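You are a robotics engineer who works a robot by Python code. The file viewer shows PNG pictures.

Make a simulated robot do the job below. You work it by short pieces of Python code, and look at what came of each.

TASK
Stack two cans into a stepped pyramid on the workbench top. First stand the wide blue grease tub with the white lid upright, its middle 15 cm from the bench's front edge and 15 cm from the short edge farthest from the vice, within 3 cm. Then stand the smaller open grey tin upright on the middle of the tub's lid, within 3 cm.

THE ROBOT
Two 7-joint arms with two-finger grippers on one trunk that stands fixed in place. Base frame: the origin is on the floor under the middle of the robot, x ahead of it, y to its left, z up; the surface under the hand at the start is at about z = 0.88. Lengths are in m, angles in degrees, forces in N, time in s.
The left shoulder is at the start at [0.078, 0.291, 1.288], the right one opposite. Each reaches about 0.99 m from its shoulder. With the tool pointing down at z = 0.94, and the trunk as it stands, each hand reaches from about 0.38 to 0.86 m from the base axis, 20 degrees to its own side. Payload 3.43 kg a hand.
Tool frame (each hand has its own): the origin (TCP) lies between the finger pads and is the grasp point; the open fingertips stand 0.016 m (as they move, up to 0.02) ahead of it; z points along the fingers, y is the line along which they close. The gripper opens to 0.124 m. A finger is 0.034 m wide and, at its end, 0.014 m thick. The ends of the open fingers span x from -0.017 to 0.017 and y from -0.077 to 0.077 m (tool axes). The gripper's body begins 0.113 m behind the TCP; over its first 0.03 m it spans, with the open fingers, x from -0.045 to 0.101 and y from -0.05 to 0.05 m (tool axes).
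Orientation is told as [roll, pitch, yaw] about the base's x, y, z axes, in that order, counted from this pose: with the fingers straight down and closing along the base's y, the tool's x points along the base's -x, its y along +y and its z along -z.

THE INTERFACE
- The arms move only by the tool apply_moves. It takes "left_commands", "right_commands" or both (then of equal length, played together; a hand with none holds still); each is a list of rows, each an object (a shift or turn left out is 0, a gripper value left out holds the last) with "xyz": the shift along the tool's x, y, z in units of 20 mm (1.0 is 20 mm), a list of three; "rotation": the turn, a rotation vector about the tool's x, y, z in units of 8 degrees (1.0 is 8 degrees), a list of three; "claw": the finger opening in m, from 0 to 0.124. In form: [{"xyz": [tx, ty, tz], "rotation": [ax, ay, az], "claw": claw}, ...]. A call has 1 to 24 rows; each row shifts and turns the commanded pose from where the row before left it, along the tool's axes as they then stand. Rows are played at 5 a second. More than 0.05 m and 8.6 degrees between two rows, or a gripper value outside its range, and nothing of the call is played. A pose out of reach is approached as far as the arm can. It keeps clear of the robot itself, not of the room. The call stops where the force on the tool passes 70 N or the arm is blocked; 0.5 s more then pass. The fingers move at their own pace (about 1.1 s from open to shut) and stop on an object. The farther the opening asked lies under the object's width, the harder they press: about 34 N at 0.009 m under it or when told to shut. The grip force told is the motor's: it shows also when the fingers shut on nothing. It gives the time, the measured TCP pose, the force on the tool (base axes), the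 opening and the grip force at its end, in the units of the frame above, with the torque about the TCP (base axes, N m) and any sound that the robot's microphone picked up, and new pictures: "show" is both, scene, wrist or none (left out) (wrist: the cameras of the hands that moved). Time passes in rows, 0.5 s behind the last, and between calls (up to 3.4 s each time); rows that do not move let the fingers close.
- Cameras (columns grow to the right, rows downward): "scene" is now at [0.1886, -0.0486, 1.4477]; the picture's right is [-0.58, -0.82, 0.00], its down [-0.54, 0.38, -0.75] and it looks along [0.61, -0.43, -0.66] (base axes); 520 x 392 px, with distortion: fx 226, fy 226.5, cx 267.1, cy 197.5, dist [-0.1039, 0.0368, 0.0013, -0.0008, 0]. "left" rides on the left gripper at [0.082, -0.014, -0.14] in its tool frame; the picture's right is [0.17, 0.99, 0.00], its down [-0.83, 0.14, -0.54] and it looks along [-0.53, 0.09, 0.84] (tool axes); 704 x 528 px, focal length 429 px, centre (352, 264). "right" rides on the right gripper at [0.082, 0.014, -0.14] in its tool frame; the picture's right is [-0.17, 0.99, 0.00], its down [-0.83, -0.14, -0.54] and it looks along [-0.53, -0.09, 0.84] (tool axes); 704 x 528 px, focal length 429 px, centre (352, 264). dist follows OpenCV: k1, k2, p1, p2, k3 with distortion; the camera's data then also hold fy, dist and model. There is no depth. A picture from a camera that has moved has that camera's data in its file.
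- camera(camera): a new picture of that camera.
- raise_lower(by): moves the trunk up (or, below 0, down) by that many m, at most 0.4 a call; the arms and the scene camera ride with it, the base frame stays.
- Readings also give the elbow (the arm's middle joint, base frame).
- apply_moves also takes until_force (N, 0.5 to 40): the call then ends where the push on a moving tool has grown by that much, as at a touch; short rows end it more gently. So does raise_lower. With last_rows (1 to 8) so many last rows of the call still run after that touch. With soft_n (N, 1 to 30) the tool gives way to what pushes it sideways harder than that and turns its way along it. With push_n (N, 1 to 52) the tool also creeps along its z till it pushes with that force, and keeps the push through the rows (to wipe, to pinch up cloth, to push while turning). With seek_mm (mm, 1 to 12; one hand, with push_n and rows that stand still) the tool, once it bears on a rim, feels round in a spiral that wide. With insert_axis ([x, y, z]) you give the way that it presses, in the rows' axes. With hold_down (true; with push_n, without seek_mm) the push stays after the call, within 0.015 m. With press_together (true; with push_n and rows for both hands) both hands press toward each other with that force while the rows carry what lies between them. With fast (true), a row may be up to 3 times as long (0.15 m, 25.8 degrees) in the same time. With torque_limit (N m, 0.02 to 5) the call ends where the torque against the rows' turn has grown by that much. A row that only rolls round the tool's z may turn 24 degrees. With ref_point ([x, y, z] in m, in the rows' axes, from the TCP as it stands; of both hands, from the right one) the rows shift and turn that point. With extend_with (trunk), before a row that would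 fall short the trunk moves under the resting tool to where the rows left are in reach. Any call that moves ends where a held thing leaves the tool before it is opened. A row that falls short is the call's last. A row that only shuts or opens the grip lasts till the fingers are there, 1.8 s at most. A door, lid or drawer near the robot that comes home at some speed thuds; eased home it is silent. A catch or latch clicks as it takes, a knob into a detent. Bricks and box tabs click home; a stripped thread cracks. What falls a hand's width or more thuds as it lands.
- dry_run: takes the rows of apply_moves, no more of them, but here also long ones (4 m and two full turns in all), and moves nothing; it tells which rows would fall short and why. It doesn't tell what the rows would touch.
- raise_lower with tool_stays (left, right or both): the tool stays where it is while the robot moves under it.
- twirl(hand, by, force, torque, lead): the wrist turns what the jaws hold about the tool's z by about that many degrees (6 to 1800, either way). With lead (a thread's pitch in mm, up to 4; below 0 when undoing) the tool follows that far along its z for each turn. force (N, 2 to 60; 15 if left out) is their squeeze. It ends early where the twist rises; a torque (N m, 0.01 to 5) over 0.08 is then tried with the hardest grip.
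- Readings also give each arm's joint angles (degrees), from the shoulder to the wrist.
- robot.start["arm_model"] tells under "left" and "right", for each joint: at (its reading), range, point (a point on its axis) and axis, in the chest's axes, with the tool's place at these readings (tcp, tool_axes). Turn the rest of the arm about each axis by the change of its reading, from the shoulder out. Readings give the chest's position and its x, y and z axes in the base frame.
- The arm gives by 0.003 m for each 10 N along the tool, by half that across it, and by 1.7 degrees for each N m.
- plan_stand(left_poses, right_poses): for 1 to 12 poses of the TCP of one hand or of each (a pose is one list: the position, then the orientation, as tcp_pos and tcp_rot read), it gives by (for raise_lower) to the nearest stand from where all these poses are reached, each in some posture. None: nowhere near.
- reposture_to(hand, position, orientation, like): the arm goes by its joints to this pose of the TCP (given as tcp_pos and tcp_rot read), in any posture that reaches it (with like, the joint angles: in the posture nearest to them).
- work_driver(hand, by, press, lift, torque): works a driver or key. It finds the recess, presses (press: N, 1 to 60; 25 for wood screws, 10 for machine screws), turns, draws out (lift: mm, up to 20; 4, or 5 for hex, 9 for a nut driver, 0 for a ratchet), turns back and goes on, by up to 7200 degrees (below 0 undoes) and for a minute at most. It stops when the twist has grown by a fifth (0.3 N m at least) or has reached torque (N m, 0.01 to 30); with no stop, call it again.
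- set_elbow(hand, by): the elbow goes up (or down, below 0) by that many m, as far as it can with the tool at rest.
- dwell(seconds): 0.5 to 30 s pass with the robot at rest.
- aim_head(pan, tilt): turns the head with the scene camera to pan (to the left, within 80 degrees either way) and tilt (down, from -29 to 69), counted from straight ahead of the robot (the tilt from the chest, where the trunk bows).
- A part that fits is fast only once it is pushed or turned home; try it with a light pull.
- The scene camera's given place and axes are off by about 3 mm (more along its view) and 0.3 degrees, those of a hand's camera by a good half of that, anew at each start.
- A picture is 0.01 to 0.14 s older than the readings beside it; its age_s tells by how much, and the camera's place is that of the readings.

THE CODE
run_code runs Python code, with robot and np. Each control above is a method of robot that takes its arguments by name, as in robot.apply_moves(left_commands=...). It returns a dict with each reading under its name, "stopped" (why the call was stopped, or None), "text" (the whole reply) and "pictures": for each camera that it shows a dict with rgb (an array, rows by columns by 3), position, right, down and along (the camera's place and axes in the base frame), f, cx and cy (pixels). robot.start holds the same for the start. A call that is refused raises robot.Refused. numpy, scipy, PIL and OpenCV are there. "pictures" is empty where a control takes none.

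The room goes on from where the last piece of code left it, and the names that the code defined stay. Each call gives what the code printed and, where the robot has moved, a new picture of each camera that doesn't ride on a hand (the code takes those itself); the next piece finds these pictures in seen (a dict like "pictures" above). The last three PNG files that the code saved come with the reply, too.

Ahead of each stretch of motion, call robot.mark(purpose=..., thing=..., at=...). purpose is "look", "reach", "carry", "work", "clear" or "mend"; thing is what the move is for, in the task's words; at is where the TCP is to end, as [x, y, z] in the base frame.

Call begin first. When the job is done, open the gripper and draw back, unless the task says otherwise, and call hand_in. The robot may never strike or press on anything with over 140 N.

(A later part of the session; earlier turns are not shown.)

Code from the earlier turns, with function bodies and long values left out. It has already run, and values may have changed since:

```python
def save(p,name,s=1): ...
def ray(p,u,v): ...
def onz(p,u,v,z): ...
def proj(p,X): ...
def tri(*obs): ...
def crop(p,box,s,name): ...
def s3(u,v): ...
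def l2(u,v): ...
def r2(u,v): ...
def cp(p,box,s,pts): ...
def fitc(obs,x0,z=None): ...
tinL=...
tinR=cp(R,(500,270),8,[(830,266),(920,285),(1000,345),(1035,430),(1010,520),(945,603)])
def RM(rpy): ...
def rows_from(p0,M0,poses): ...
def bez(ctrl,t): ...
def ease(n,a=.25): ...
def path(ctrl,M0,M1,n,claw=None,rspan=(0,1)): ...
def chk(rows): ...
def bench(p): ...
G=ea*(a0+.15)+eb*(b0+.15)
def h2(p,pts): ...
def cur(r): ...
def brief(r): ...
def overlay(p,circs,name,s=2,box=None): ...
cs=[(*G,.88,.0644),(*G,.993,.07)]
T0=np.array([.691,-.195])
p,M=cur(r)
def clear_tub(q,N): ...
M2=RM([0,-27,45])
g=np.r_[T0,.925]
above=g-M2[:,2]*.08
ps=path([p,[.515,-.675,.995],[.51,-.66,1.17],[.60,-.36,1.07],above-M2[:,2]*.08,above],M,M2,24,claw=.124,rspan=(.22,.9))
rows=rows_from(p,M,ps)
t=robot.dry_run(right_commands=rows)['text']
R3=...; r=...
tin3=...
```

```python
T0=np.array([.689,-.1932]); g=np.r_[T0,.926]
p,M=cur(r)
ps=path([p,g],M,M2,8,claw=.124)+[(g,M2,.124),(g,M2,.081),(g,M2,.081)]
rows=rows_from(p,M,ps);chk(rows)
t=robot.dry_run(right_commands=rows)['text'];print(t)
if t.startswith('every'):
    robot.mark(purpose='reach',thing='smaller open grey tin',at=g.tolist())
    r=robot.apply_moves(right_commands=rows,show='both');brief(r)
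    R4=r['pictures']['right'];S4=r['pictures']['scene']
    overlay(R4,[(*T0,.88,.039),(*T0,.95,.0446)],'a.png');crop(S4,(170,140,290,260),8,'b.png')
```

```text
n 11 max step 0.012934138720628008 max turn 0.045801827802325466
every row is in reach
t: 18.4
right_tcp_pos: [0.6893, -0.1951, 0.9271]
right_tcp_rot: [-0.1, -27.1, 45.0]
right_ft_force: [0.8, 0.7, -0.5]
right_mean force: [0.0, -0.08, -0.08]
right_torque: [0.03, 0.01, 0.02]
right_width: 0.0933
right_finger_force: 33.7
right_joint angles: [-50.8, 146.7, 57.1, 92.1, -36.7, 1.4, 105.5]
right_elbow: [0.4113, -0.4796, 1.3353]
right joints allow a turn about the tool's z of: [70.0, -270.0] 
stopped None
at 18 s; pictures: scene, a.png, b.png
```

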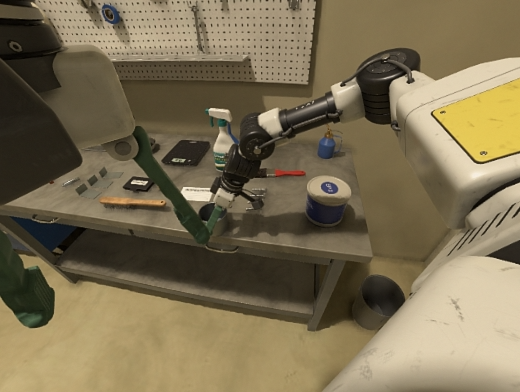

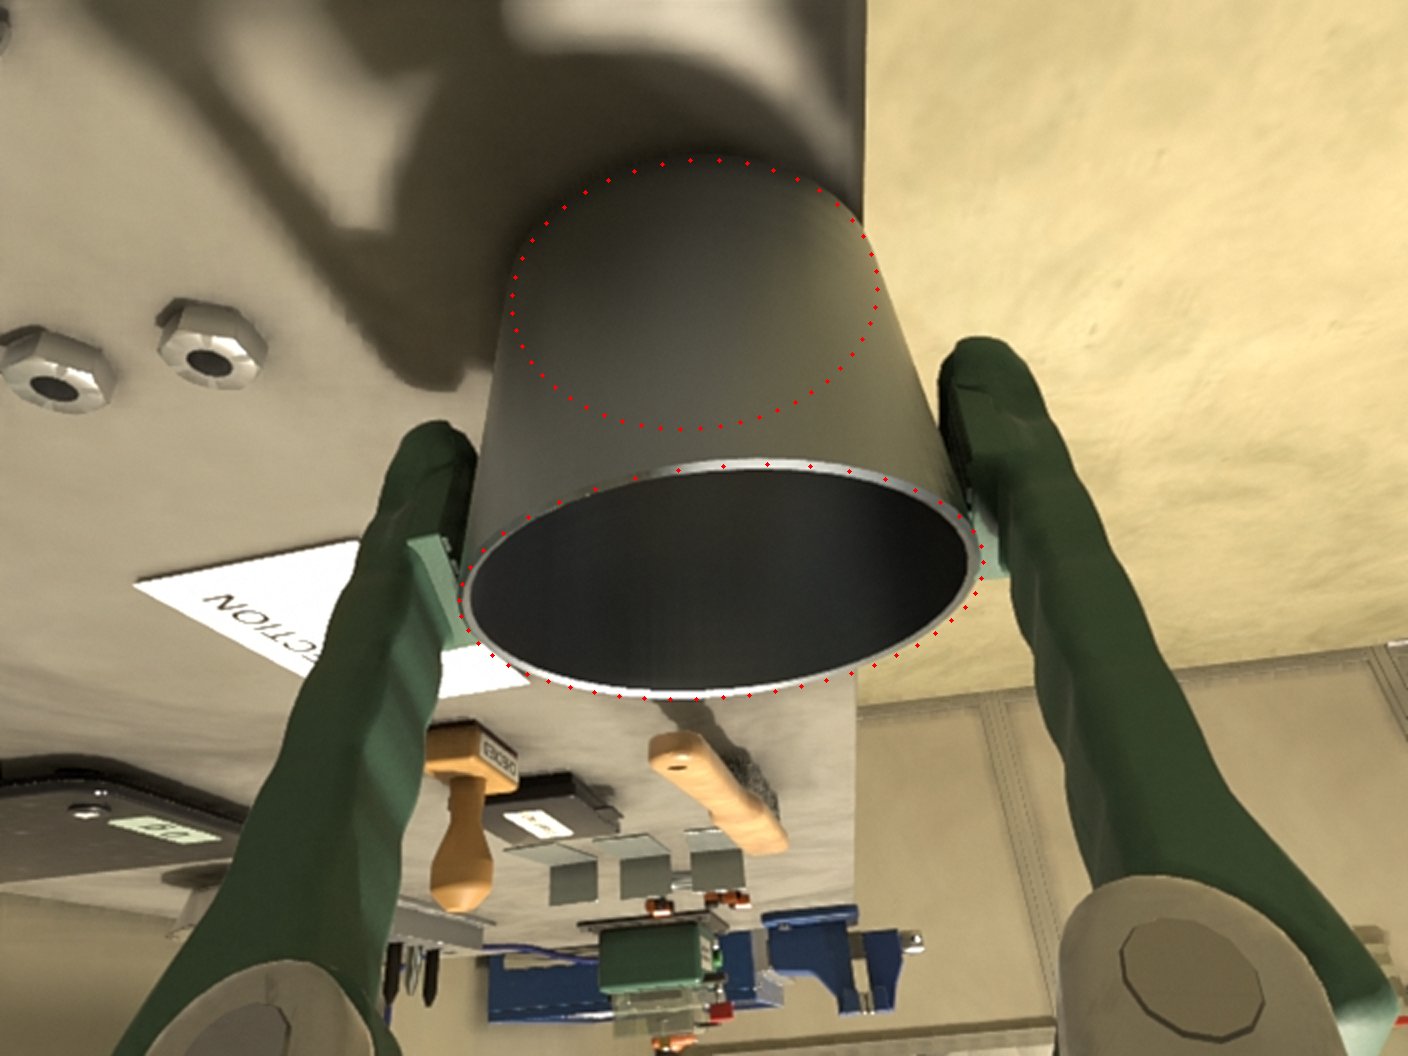

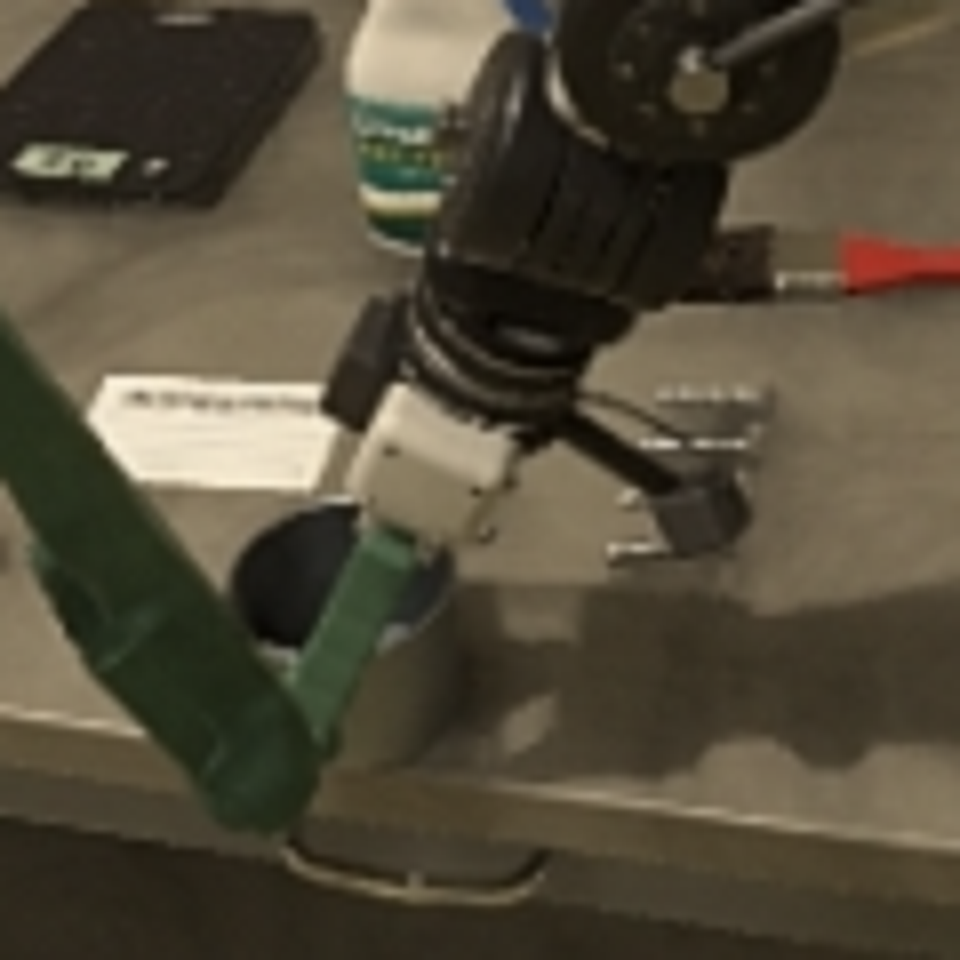

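```python
p,M=cur(r)
over=np.r_[G,1.056]
ps=path([p,[p[0]-.003,p[1]-.01,1.04],[.62,-.33,1.10],[G[0],G[1],1.13],over],M,M2,22)
for q,N,_ in ps: print(q,'gap r',round(np.linalg.norm(q[:2]-G)-.0705-.045,3),'gap z',round(q[2]-.047-.994,3))
rows=rows_from(p,M,ps);chk(rows)
t=robot.dry_run(right_commands=rows_from(p,M,ps+[(np.r_[G,1.035],M2,None),(np.r_[G,1.04]-.14*M2[:,2],M2,None)]))['text'];print(t)
if t.startswith('every'):
    robot.mark(purpose='carry',thing='smaller open grey tin',at=[G[0],G[1],1.039])
    r=robot.apply_moves(right_commands=rows,show='both');brief(r)
    R5=r['pictures']['right'];S5=r['pictures']['scene'];q=r['right_tcp_pos']
    overlay(R5,[(*G,.993,.07),(q[0],q[1],q[2]-.047,.039),(q[0],q[1],q[2]+.023,.0446)],'a.png');crop(S5,(260,110,400,250),7,'b.png')
```

```text
[ 0.6892 -0.1953  0.9296] gap r 0.25 gap z -0.111
[ 0.6888 -0.1963  0.9371] gap r 0.249 gap z -0.104
[ 0.6877 -0.1989  0.9493] gap r 0.246 gap z -0.092
[ 0.6851 -0.2044  0.9658] gap r 0.24 gap z -0.075
[ 0.6802 -0.2143  0.9855] gap r 0.229 gap z -0.055
[ 0.6723 -0.2301  1.0068] gap r 0.211 gap z -0.034
[ 0.663  -0.2486  1.025 ] gap r 0.191 gap z -0.016
[ 0.6526 -0.2691  1.0404] gap r 0.168 gap z -0.001
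[ 0.6416 -0.2907  1.0536] gap r 0.143 gap z 0.013
[ 0.6302 -0.3133  1.0648] gap r 0.118 gap z 0.024
[ 0.6185 -0.3365  1.0742] gap r 0.092 gap z 0.033
[ 0.6065 -0.3602  1.0819] gap r 0.066 gap z 0.041
[ 0.5944 -0.3843  1.0881] gap r 0.039 gap z 0.047
[ 0.5822 -0.4087  1.0927] gap r 0.011 gap z 0.052
[ 0.5699 -0.4333  1.0953] gap r -0.016 gap z 0.054
[ 0.5575 -0.458   1.0957] gap r -0.044 gap z 0.055
[ 0.5453 -0.4826  1.0928] gap r -0.071 gap z 0.052
[ 0.5357 -0.502   1.0863] gap r -0.093 gap z 0.045
[ 0.5293 -0.515   1.0765] gap r -0.107 gap z 0.035
[ 0.5264 -0.5209  1.0659] gap r -0.114 gap z 0.025
[ 0.5257 -0.5222  1.0585] gap r -0.115 gap z 0.018
[ 0.5257 -0.5223  1.056 ] gap r -0.115 gap z 0.015
n 22 max step 0.027648028767989247 max turn 0.008547444065316268
every row is in reach
t: 23.1
right_tcp_pos: [0.5249, -0.521, 1.0546]
right_tcp_rot: [-0.2, -26.9, 45.0]
right_ft_force: [0.2, 0.2, -0.1]
right_torque: [-0.03, 0.03, 0.0]
right_width: 0.0933
right_finger_force: 34.1
right_joint angles: [-14.7, 97.1, 47.4, 105.4, -67.5, 16.5, 70.3]
right_elbow: [0.1423, -0.6687, 1.3254]
right joints allow a turn about the tool's z of: [100.0, -240.0] 
stopped None
at 23 s; pictures: scene, a.png, b.png
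```

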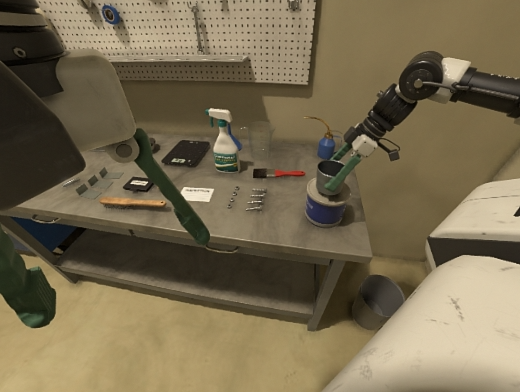

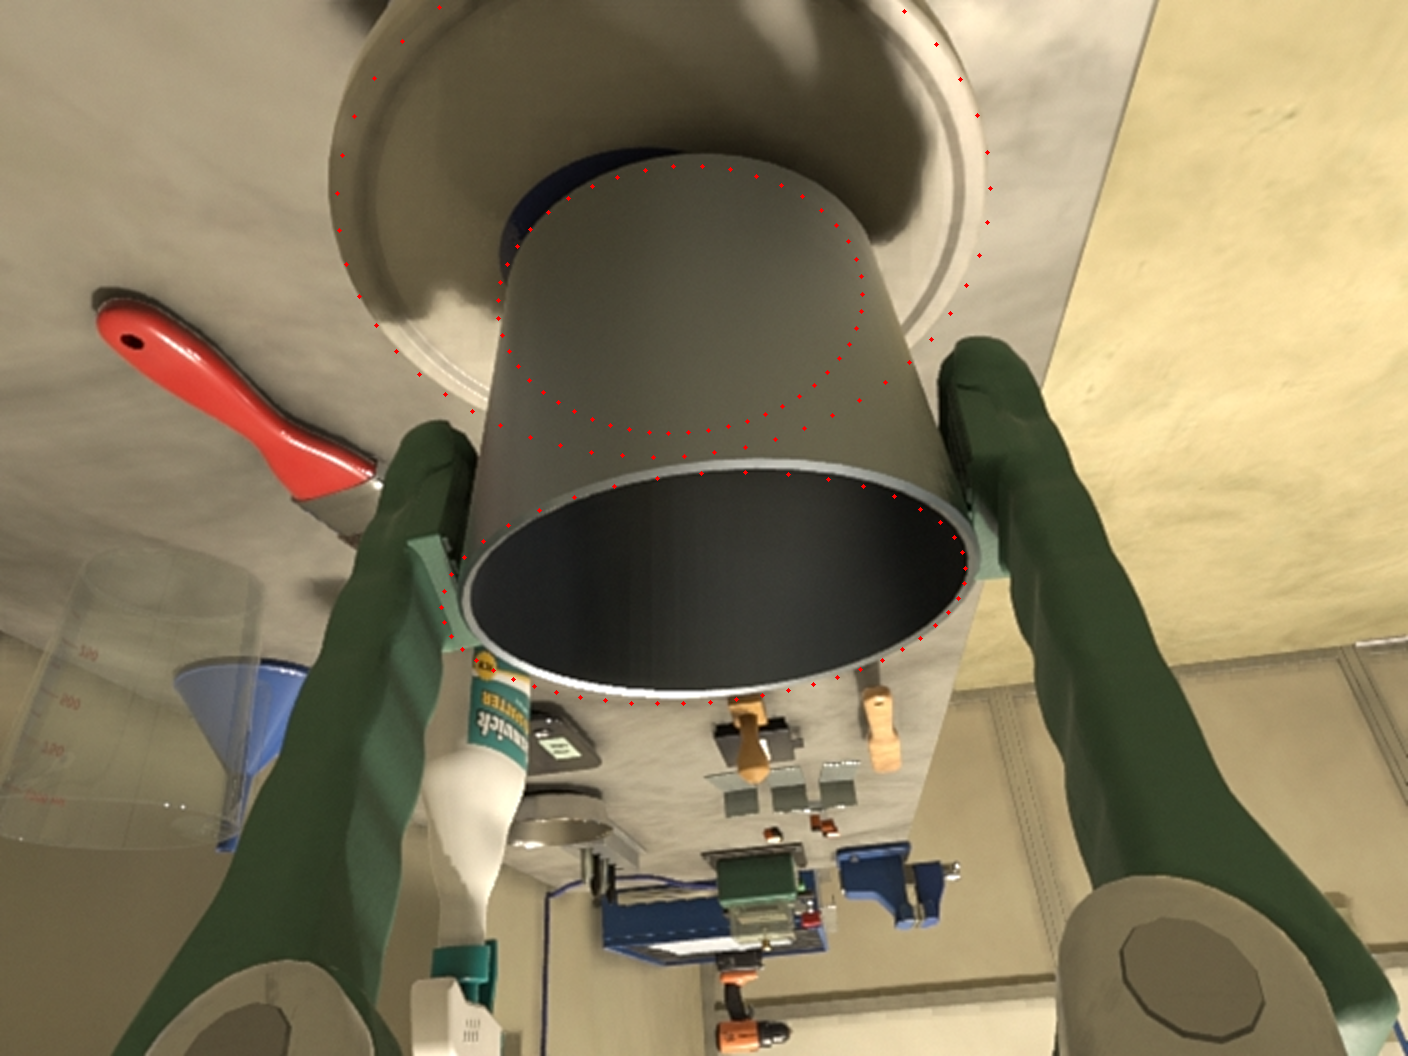

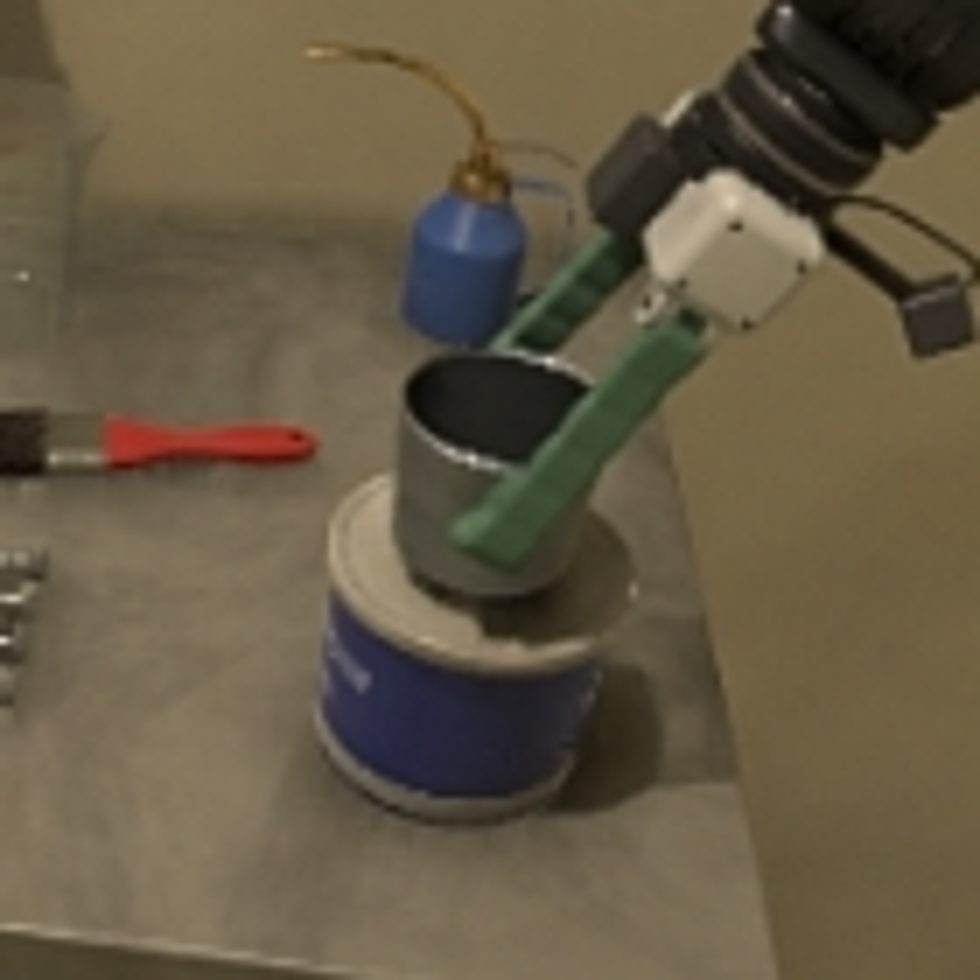

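```python
p,M=cur(r)
dn=np.array([.527,-.5245,1.030])
ps=path([p,[dn[0],dn[1],1.048],dn],M,M2,12)
r=robot.apply_moves(right_commands=rows_from(p,M,ps),until_force=3,show='both');brief(r)
save(r['pictures']['right'],'a.png',2);crop(r['pictures']['scene'],(260,110,400,250),7,'b.png')
```

```text
t: 25.3
right_tcp_pos: [0.5277, -0.524, 1.0426]
right_tcp_rot: [-0.2, -27.1, 44.9]
right_ft_force: [-0.2, 0.8, -1.0]
right_torque: [0.01, -0.01, -0.02]
right_width: 0.0933
right_finger_force: 33.5
right_joint angles: [-15.9, 97.2, 46.3, 104.6, -65.5, 16.2, 69.6]
right_elbow: [0.142, -0.6704, 1.3248]
right joints allow a turn about the tool's z of: [100.0, -240.0]
stopped in row 8 (right hand): the force on the tool changed by as much as was asked; the commanded pose now lies on the row's line, as far along as the tool got 
stopped stopped in row 8 (right hand): the force on the tool changed by as much as was asked; the commanded pose now lies on the row's line, as far along as the tool got
at 25 s; pictures: scene, a.png, b.png
```

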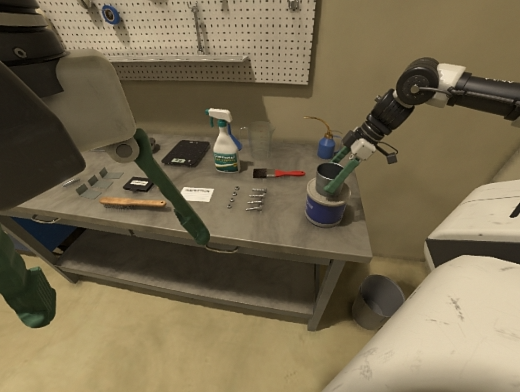

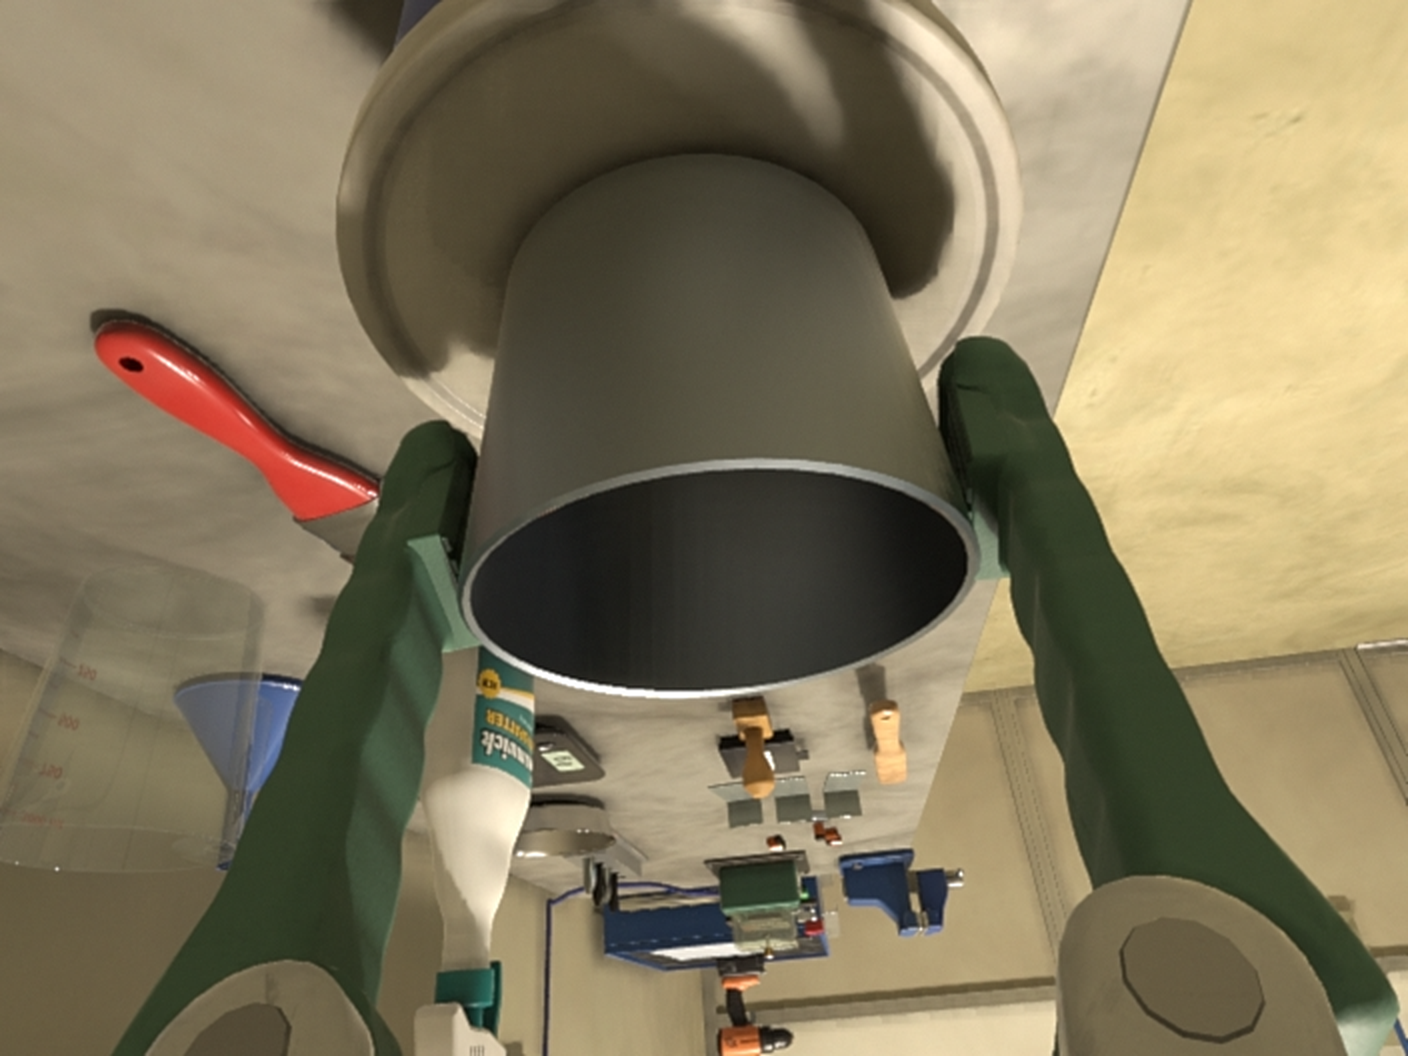

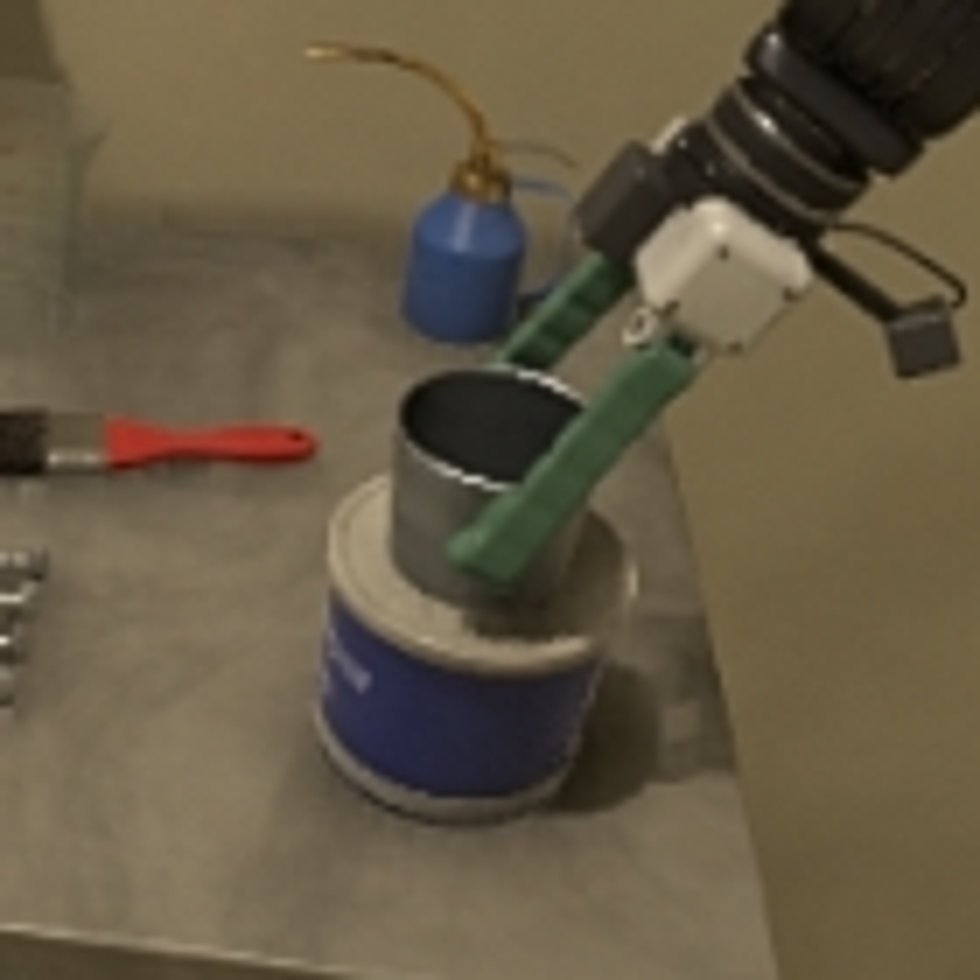

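```python
p,M=cur(r)
back=p-.14*M[:,2]
ps=[(p,M,.124)]+path([p,back],M,M,9,claw=.124)
rows=rows_from(p,M,ps)
t=robot.dry_run(right_commands=rows)['text'];print(t)
if t.startswith('every'):
    robot.mark(purpose='clear',thing='smaller open grey tin',at=back.tolist())
    r=robot.apply_moves(right_commands=rows,show='both');brief(r)
    R6=r['pictures']['right'];S6=r['pictures']['scene']
    overlay(R6,[(*G,.994,.07),(*G,1.065,.0446)],'a.png');save(S6,'b.png',3)
```

```text
every row is in reach
t: 28.5
right_tcp_pos: [0.4806, -0.5703, 1.1679]
right_tcp_rot: [-0.2, -27.1, 44.9]
right_ft_force: [0.4, -0.3, 0.4]
right_torque: [-0.04, -0.01, 0.02]
right_width: 0.1233
right_finger_force: 0.1
right_joint angles: [28.2, 99.6, 20.2, 99.8, -84.0, 27.1, 63.0]
right_elbow: [0.106, -0.6662, 1.3638]
right joints allow a turn about the tool's z of: [110.0, -240.0] 
stopped None
at 29 s; pictures: scene, a.png, b.png
```

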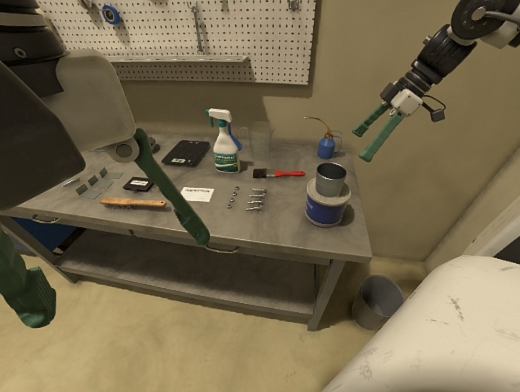

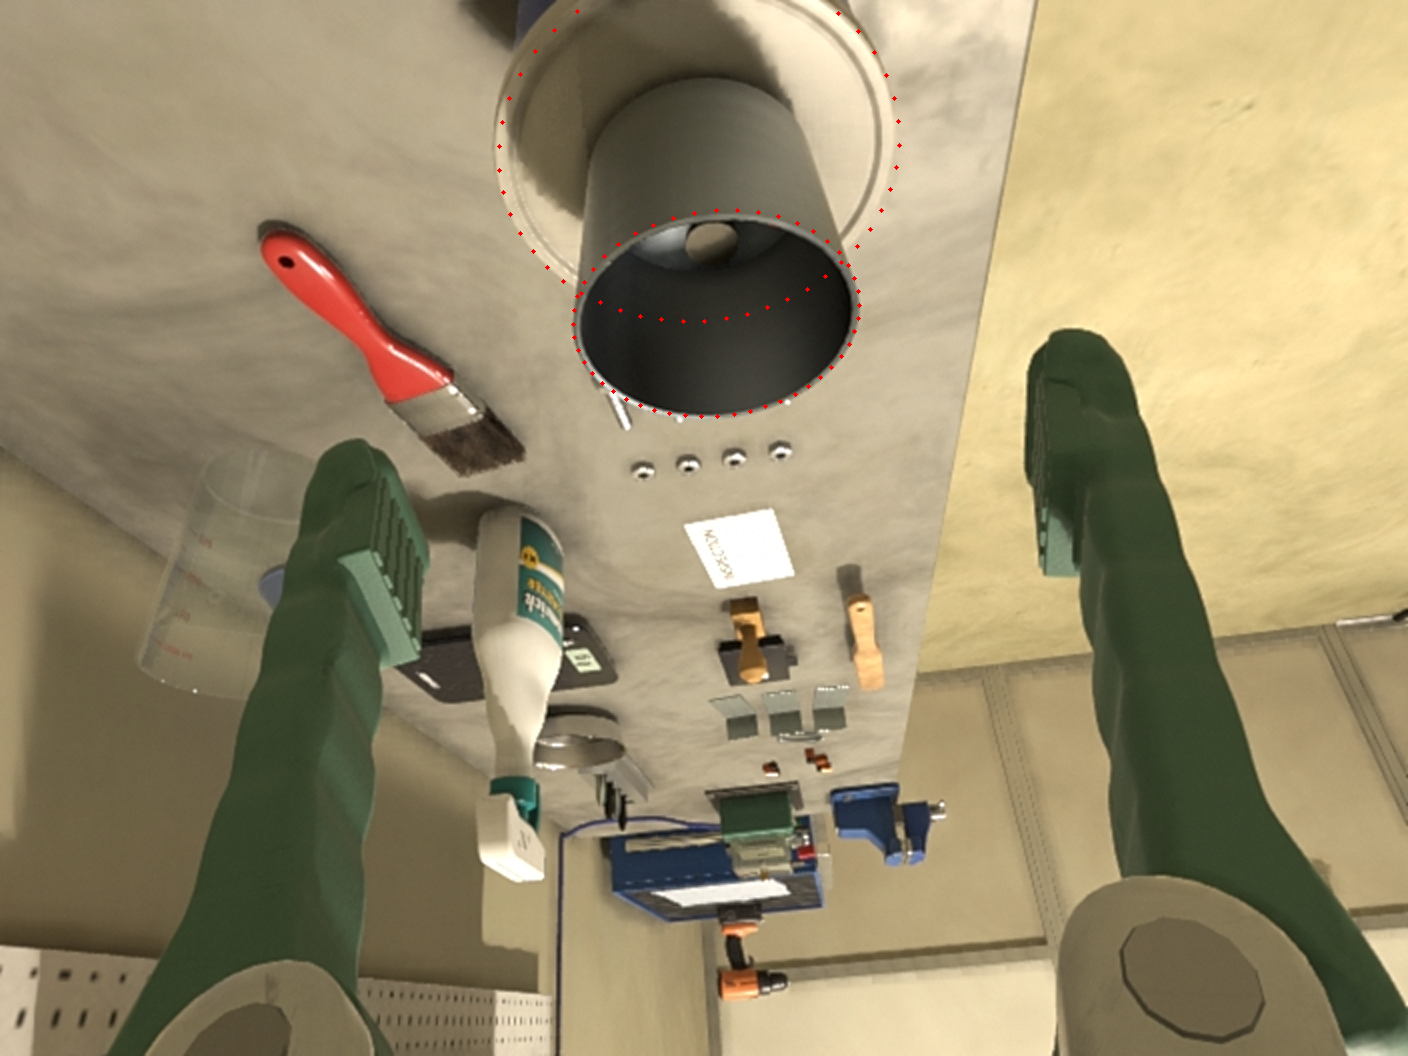

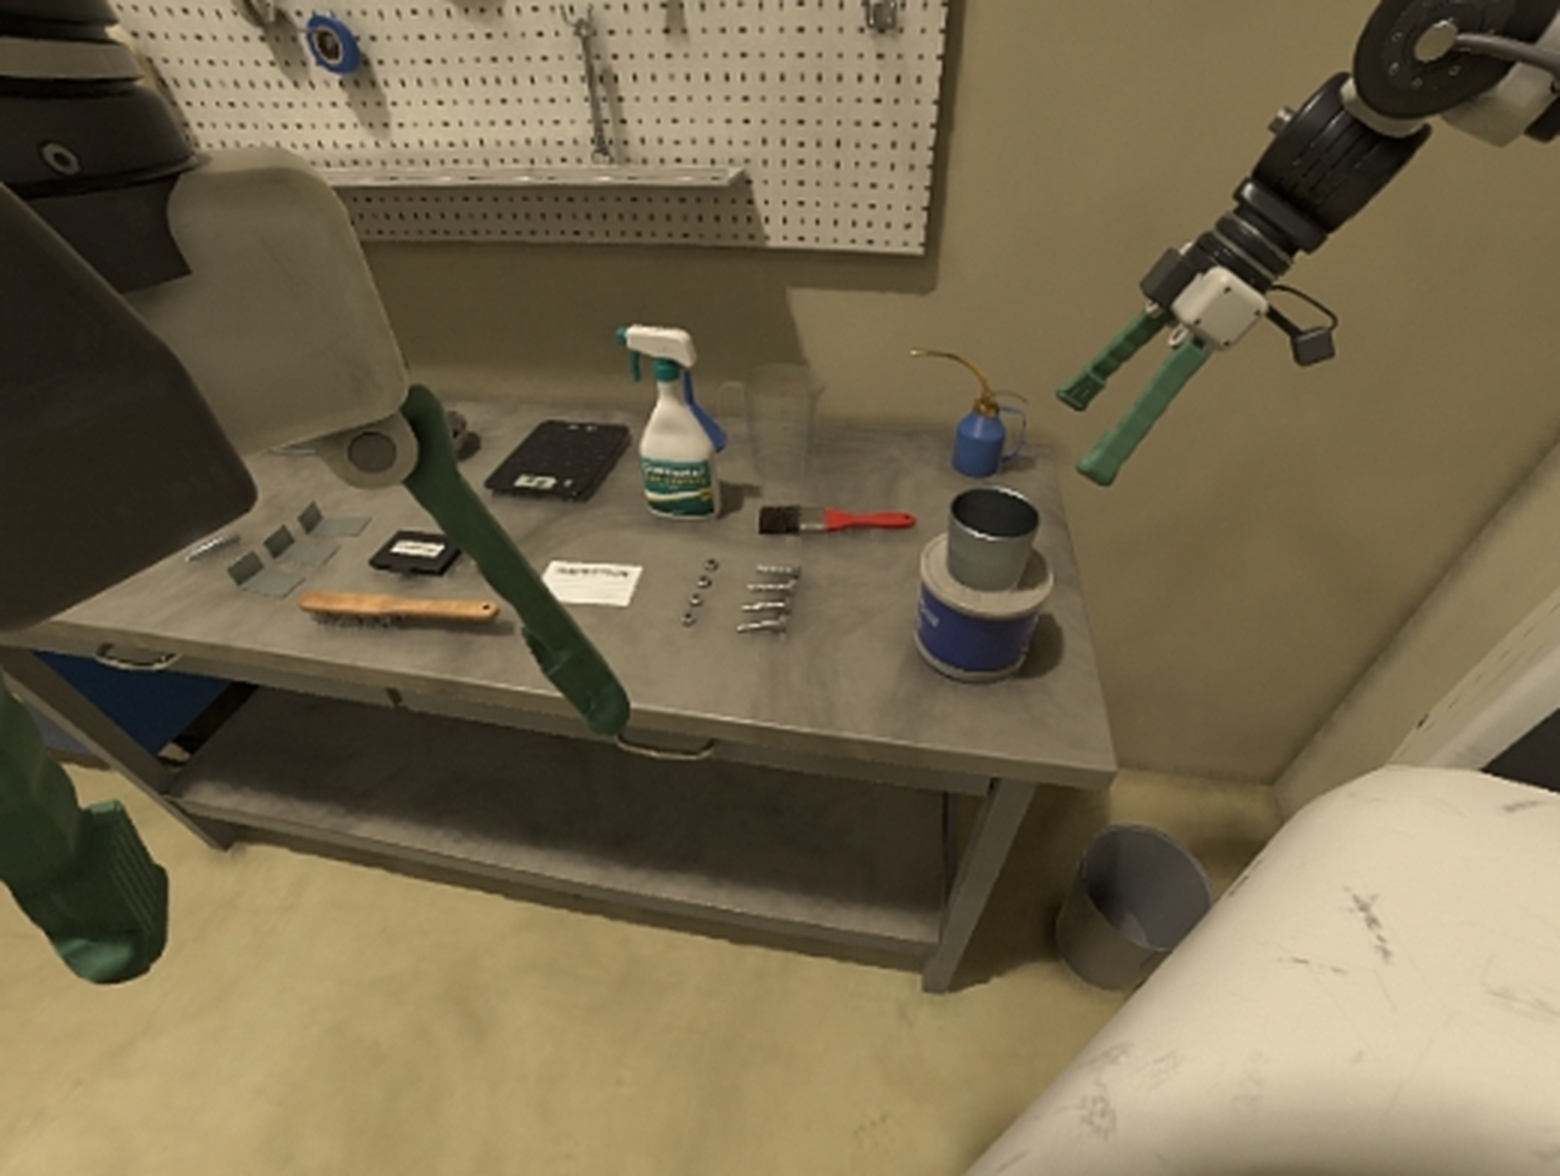

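```python
lid6=fitc(h2(R6,[(494,150),(505,210),(545,266),(503,92),(897,140),(886,192),(852,245),(882,70),(838,14)]),[.52,-.52,.07],.994)[0]
tin6=fitc(h2(R6,[(573,325),(600,263),(660,225),(730,213),(800,228),(848,272),(858,315),(825,372),(760,409),(700,417),(630,401),(587,365)]),[.52,-.52,.045],1.065)[0]
print('tub (from short edge, from front edge)',bench(lid6),lid6,'tin',tin6,'offset',np.linalg.norm(tin6[:2]-lid6[:2]))
print('front edge check',[bench(onz(*o,.88)) for o in h2(R6,[(1037,5),(982,320),(917,672)])])
```

```text
tub (from short edge, from front edge) (np.float64(0.14833940149999553), np.float64(0.15131010754263485)) [ 0.5254 -0.5244  0.07  ] tin [ 0.5262 -0.5223  0.0442] offset 0.002270720672902274
front edge check [(np.float64(0.17939355628062406), np.float64(-0.0022855865859893187)), (np.float64(0.37545415685164907), np.float64(-0.0034586732102178663)), (np.float64(1.010357145470127), np.float64(-0.002721253505019172))]
at 29 s; pictures: none, as the robot has not moved
```

Request:
hand_in()

```text
Handed in.
```

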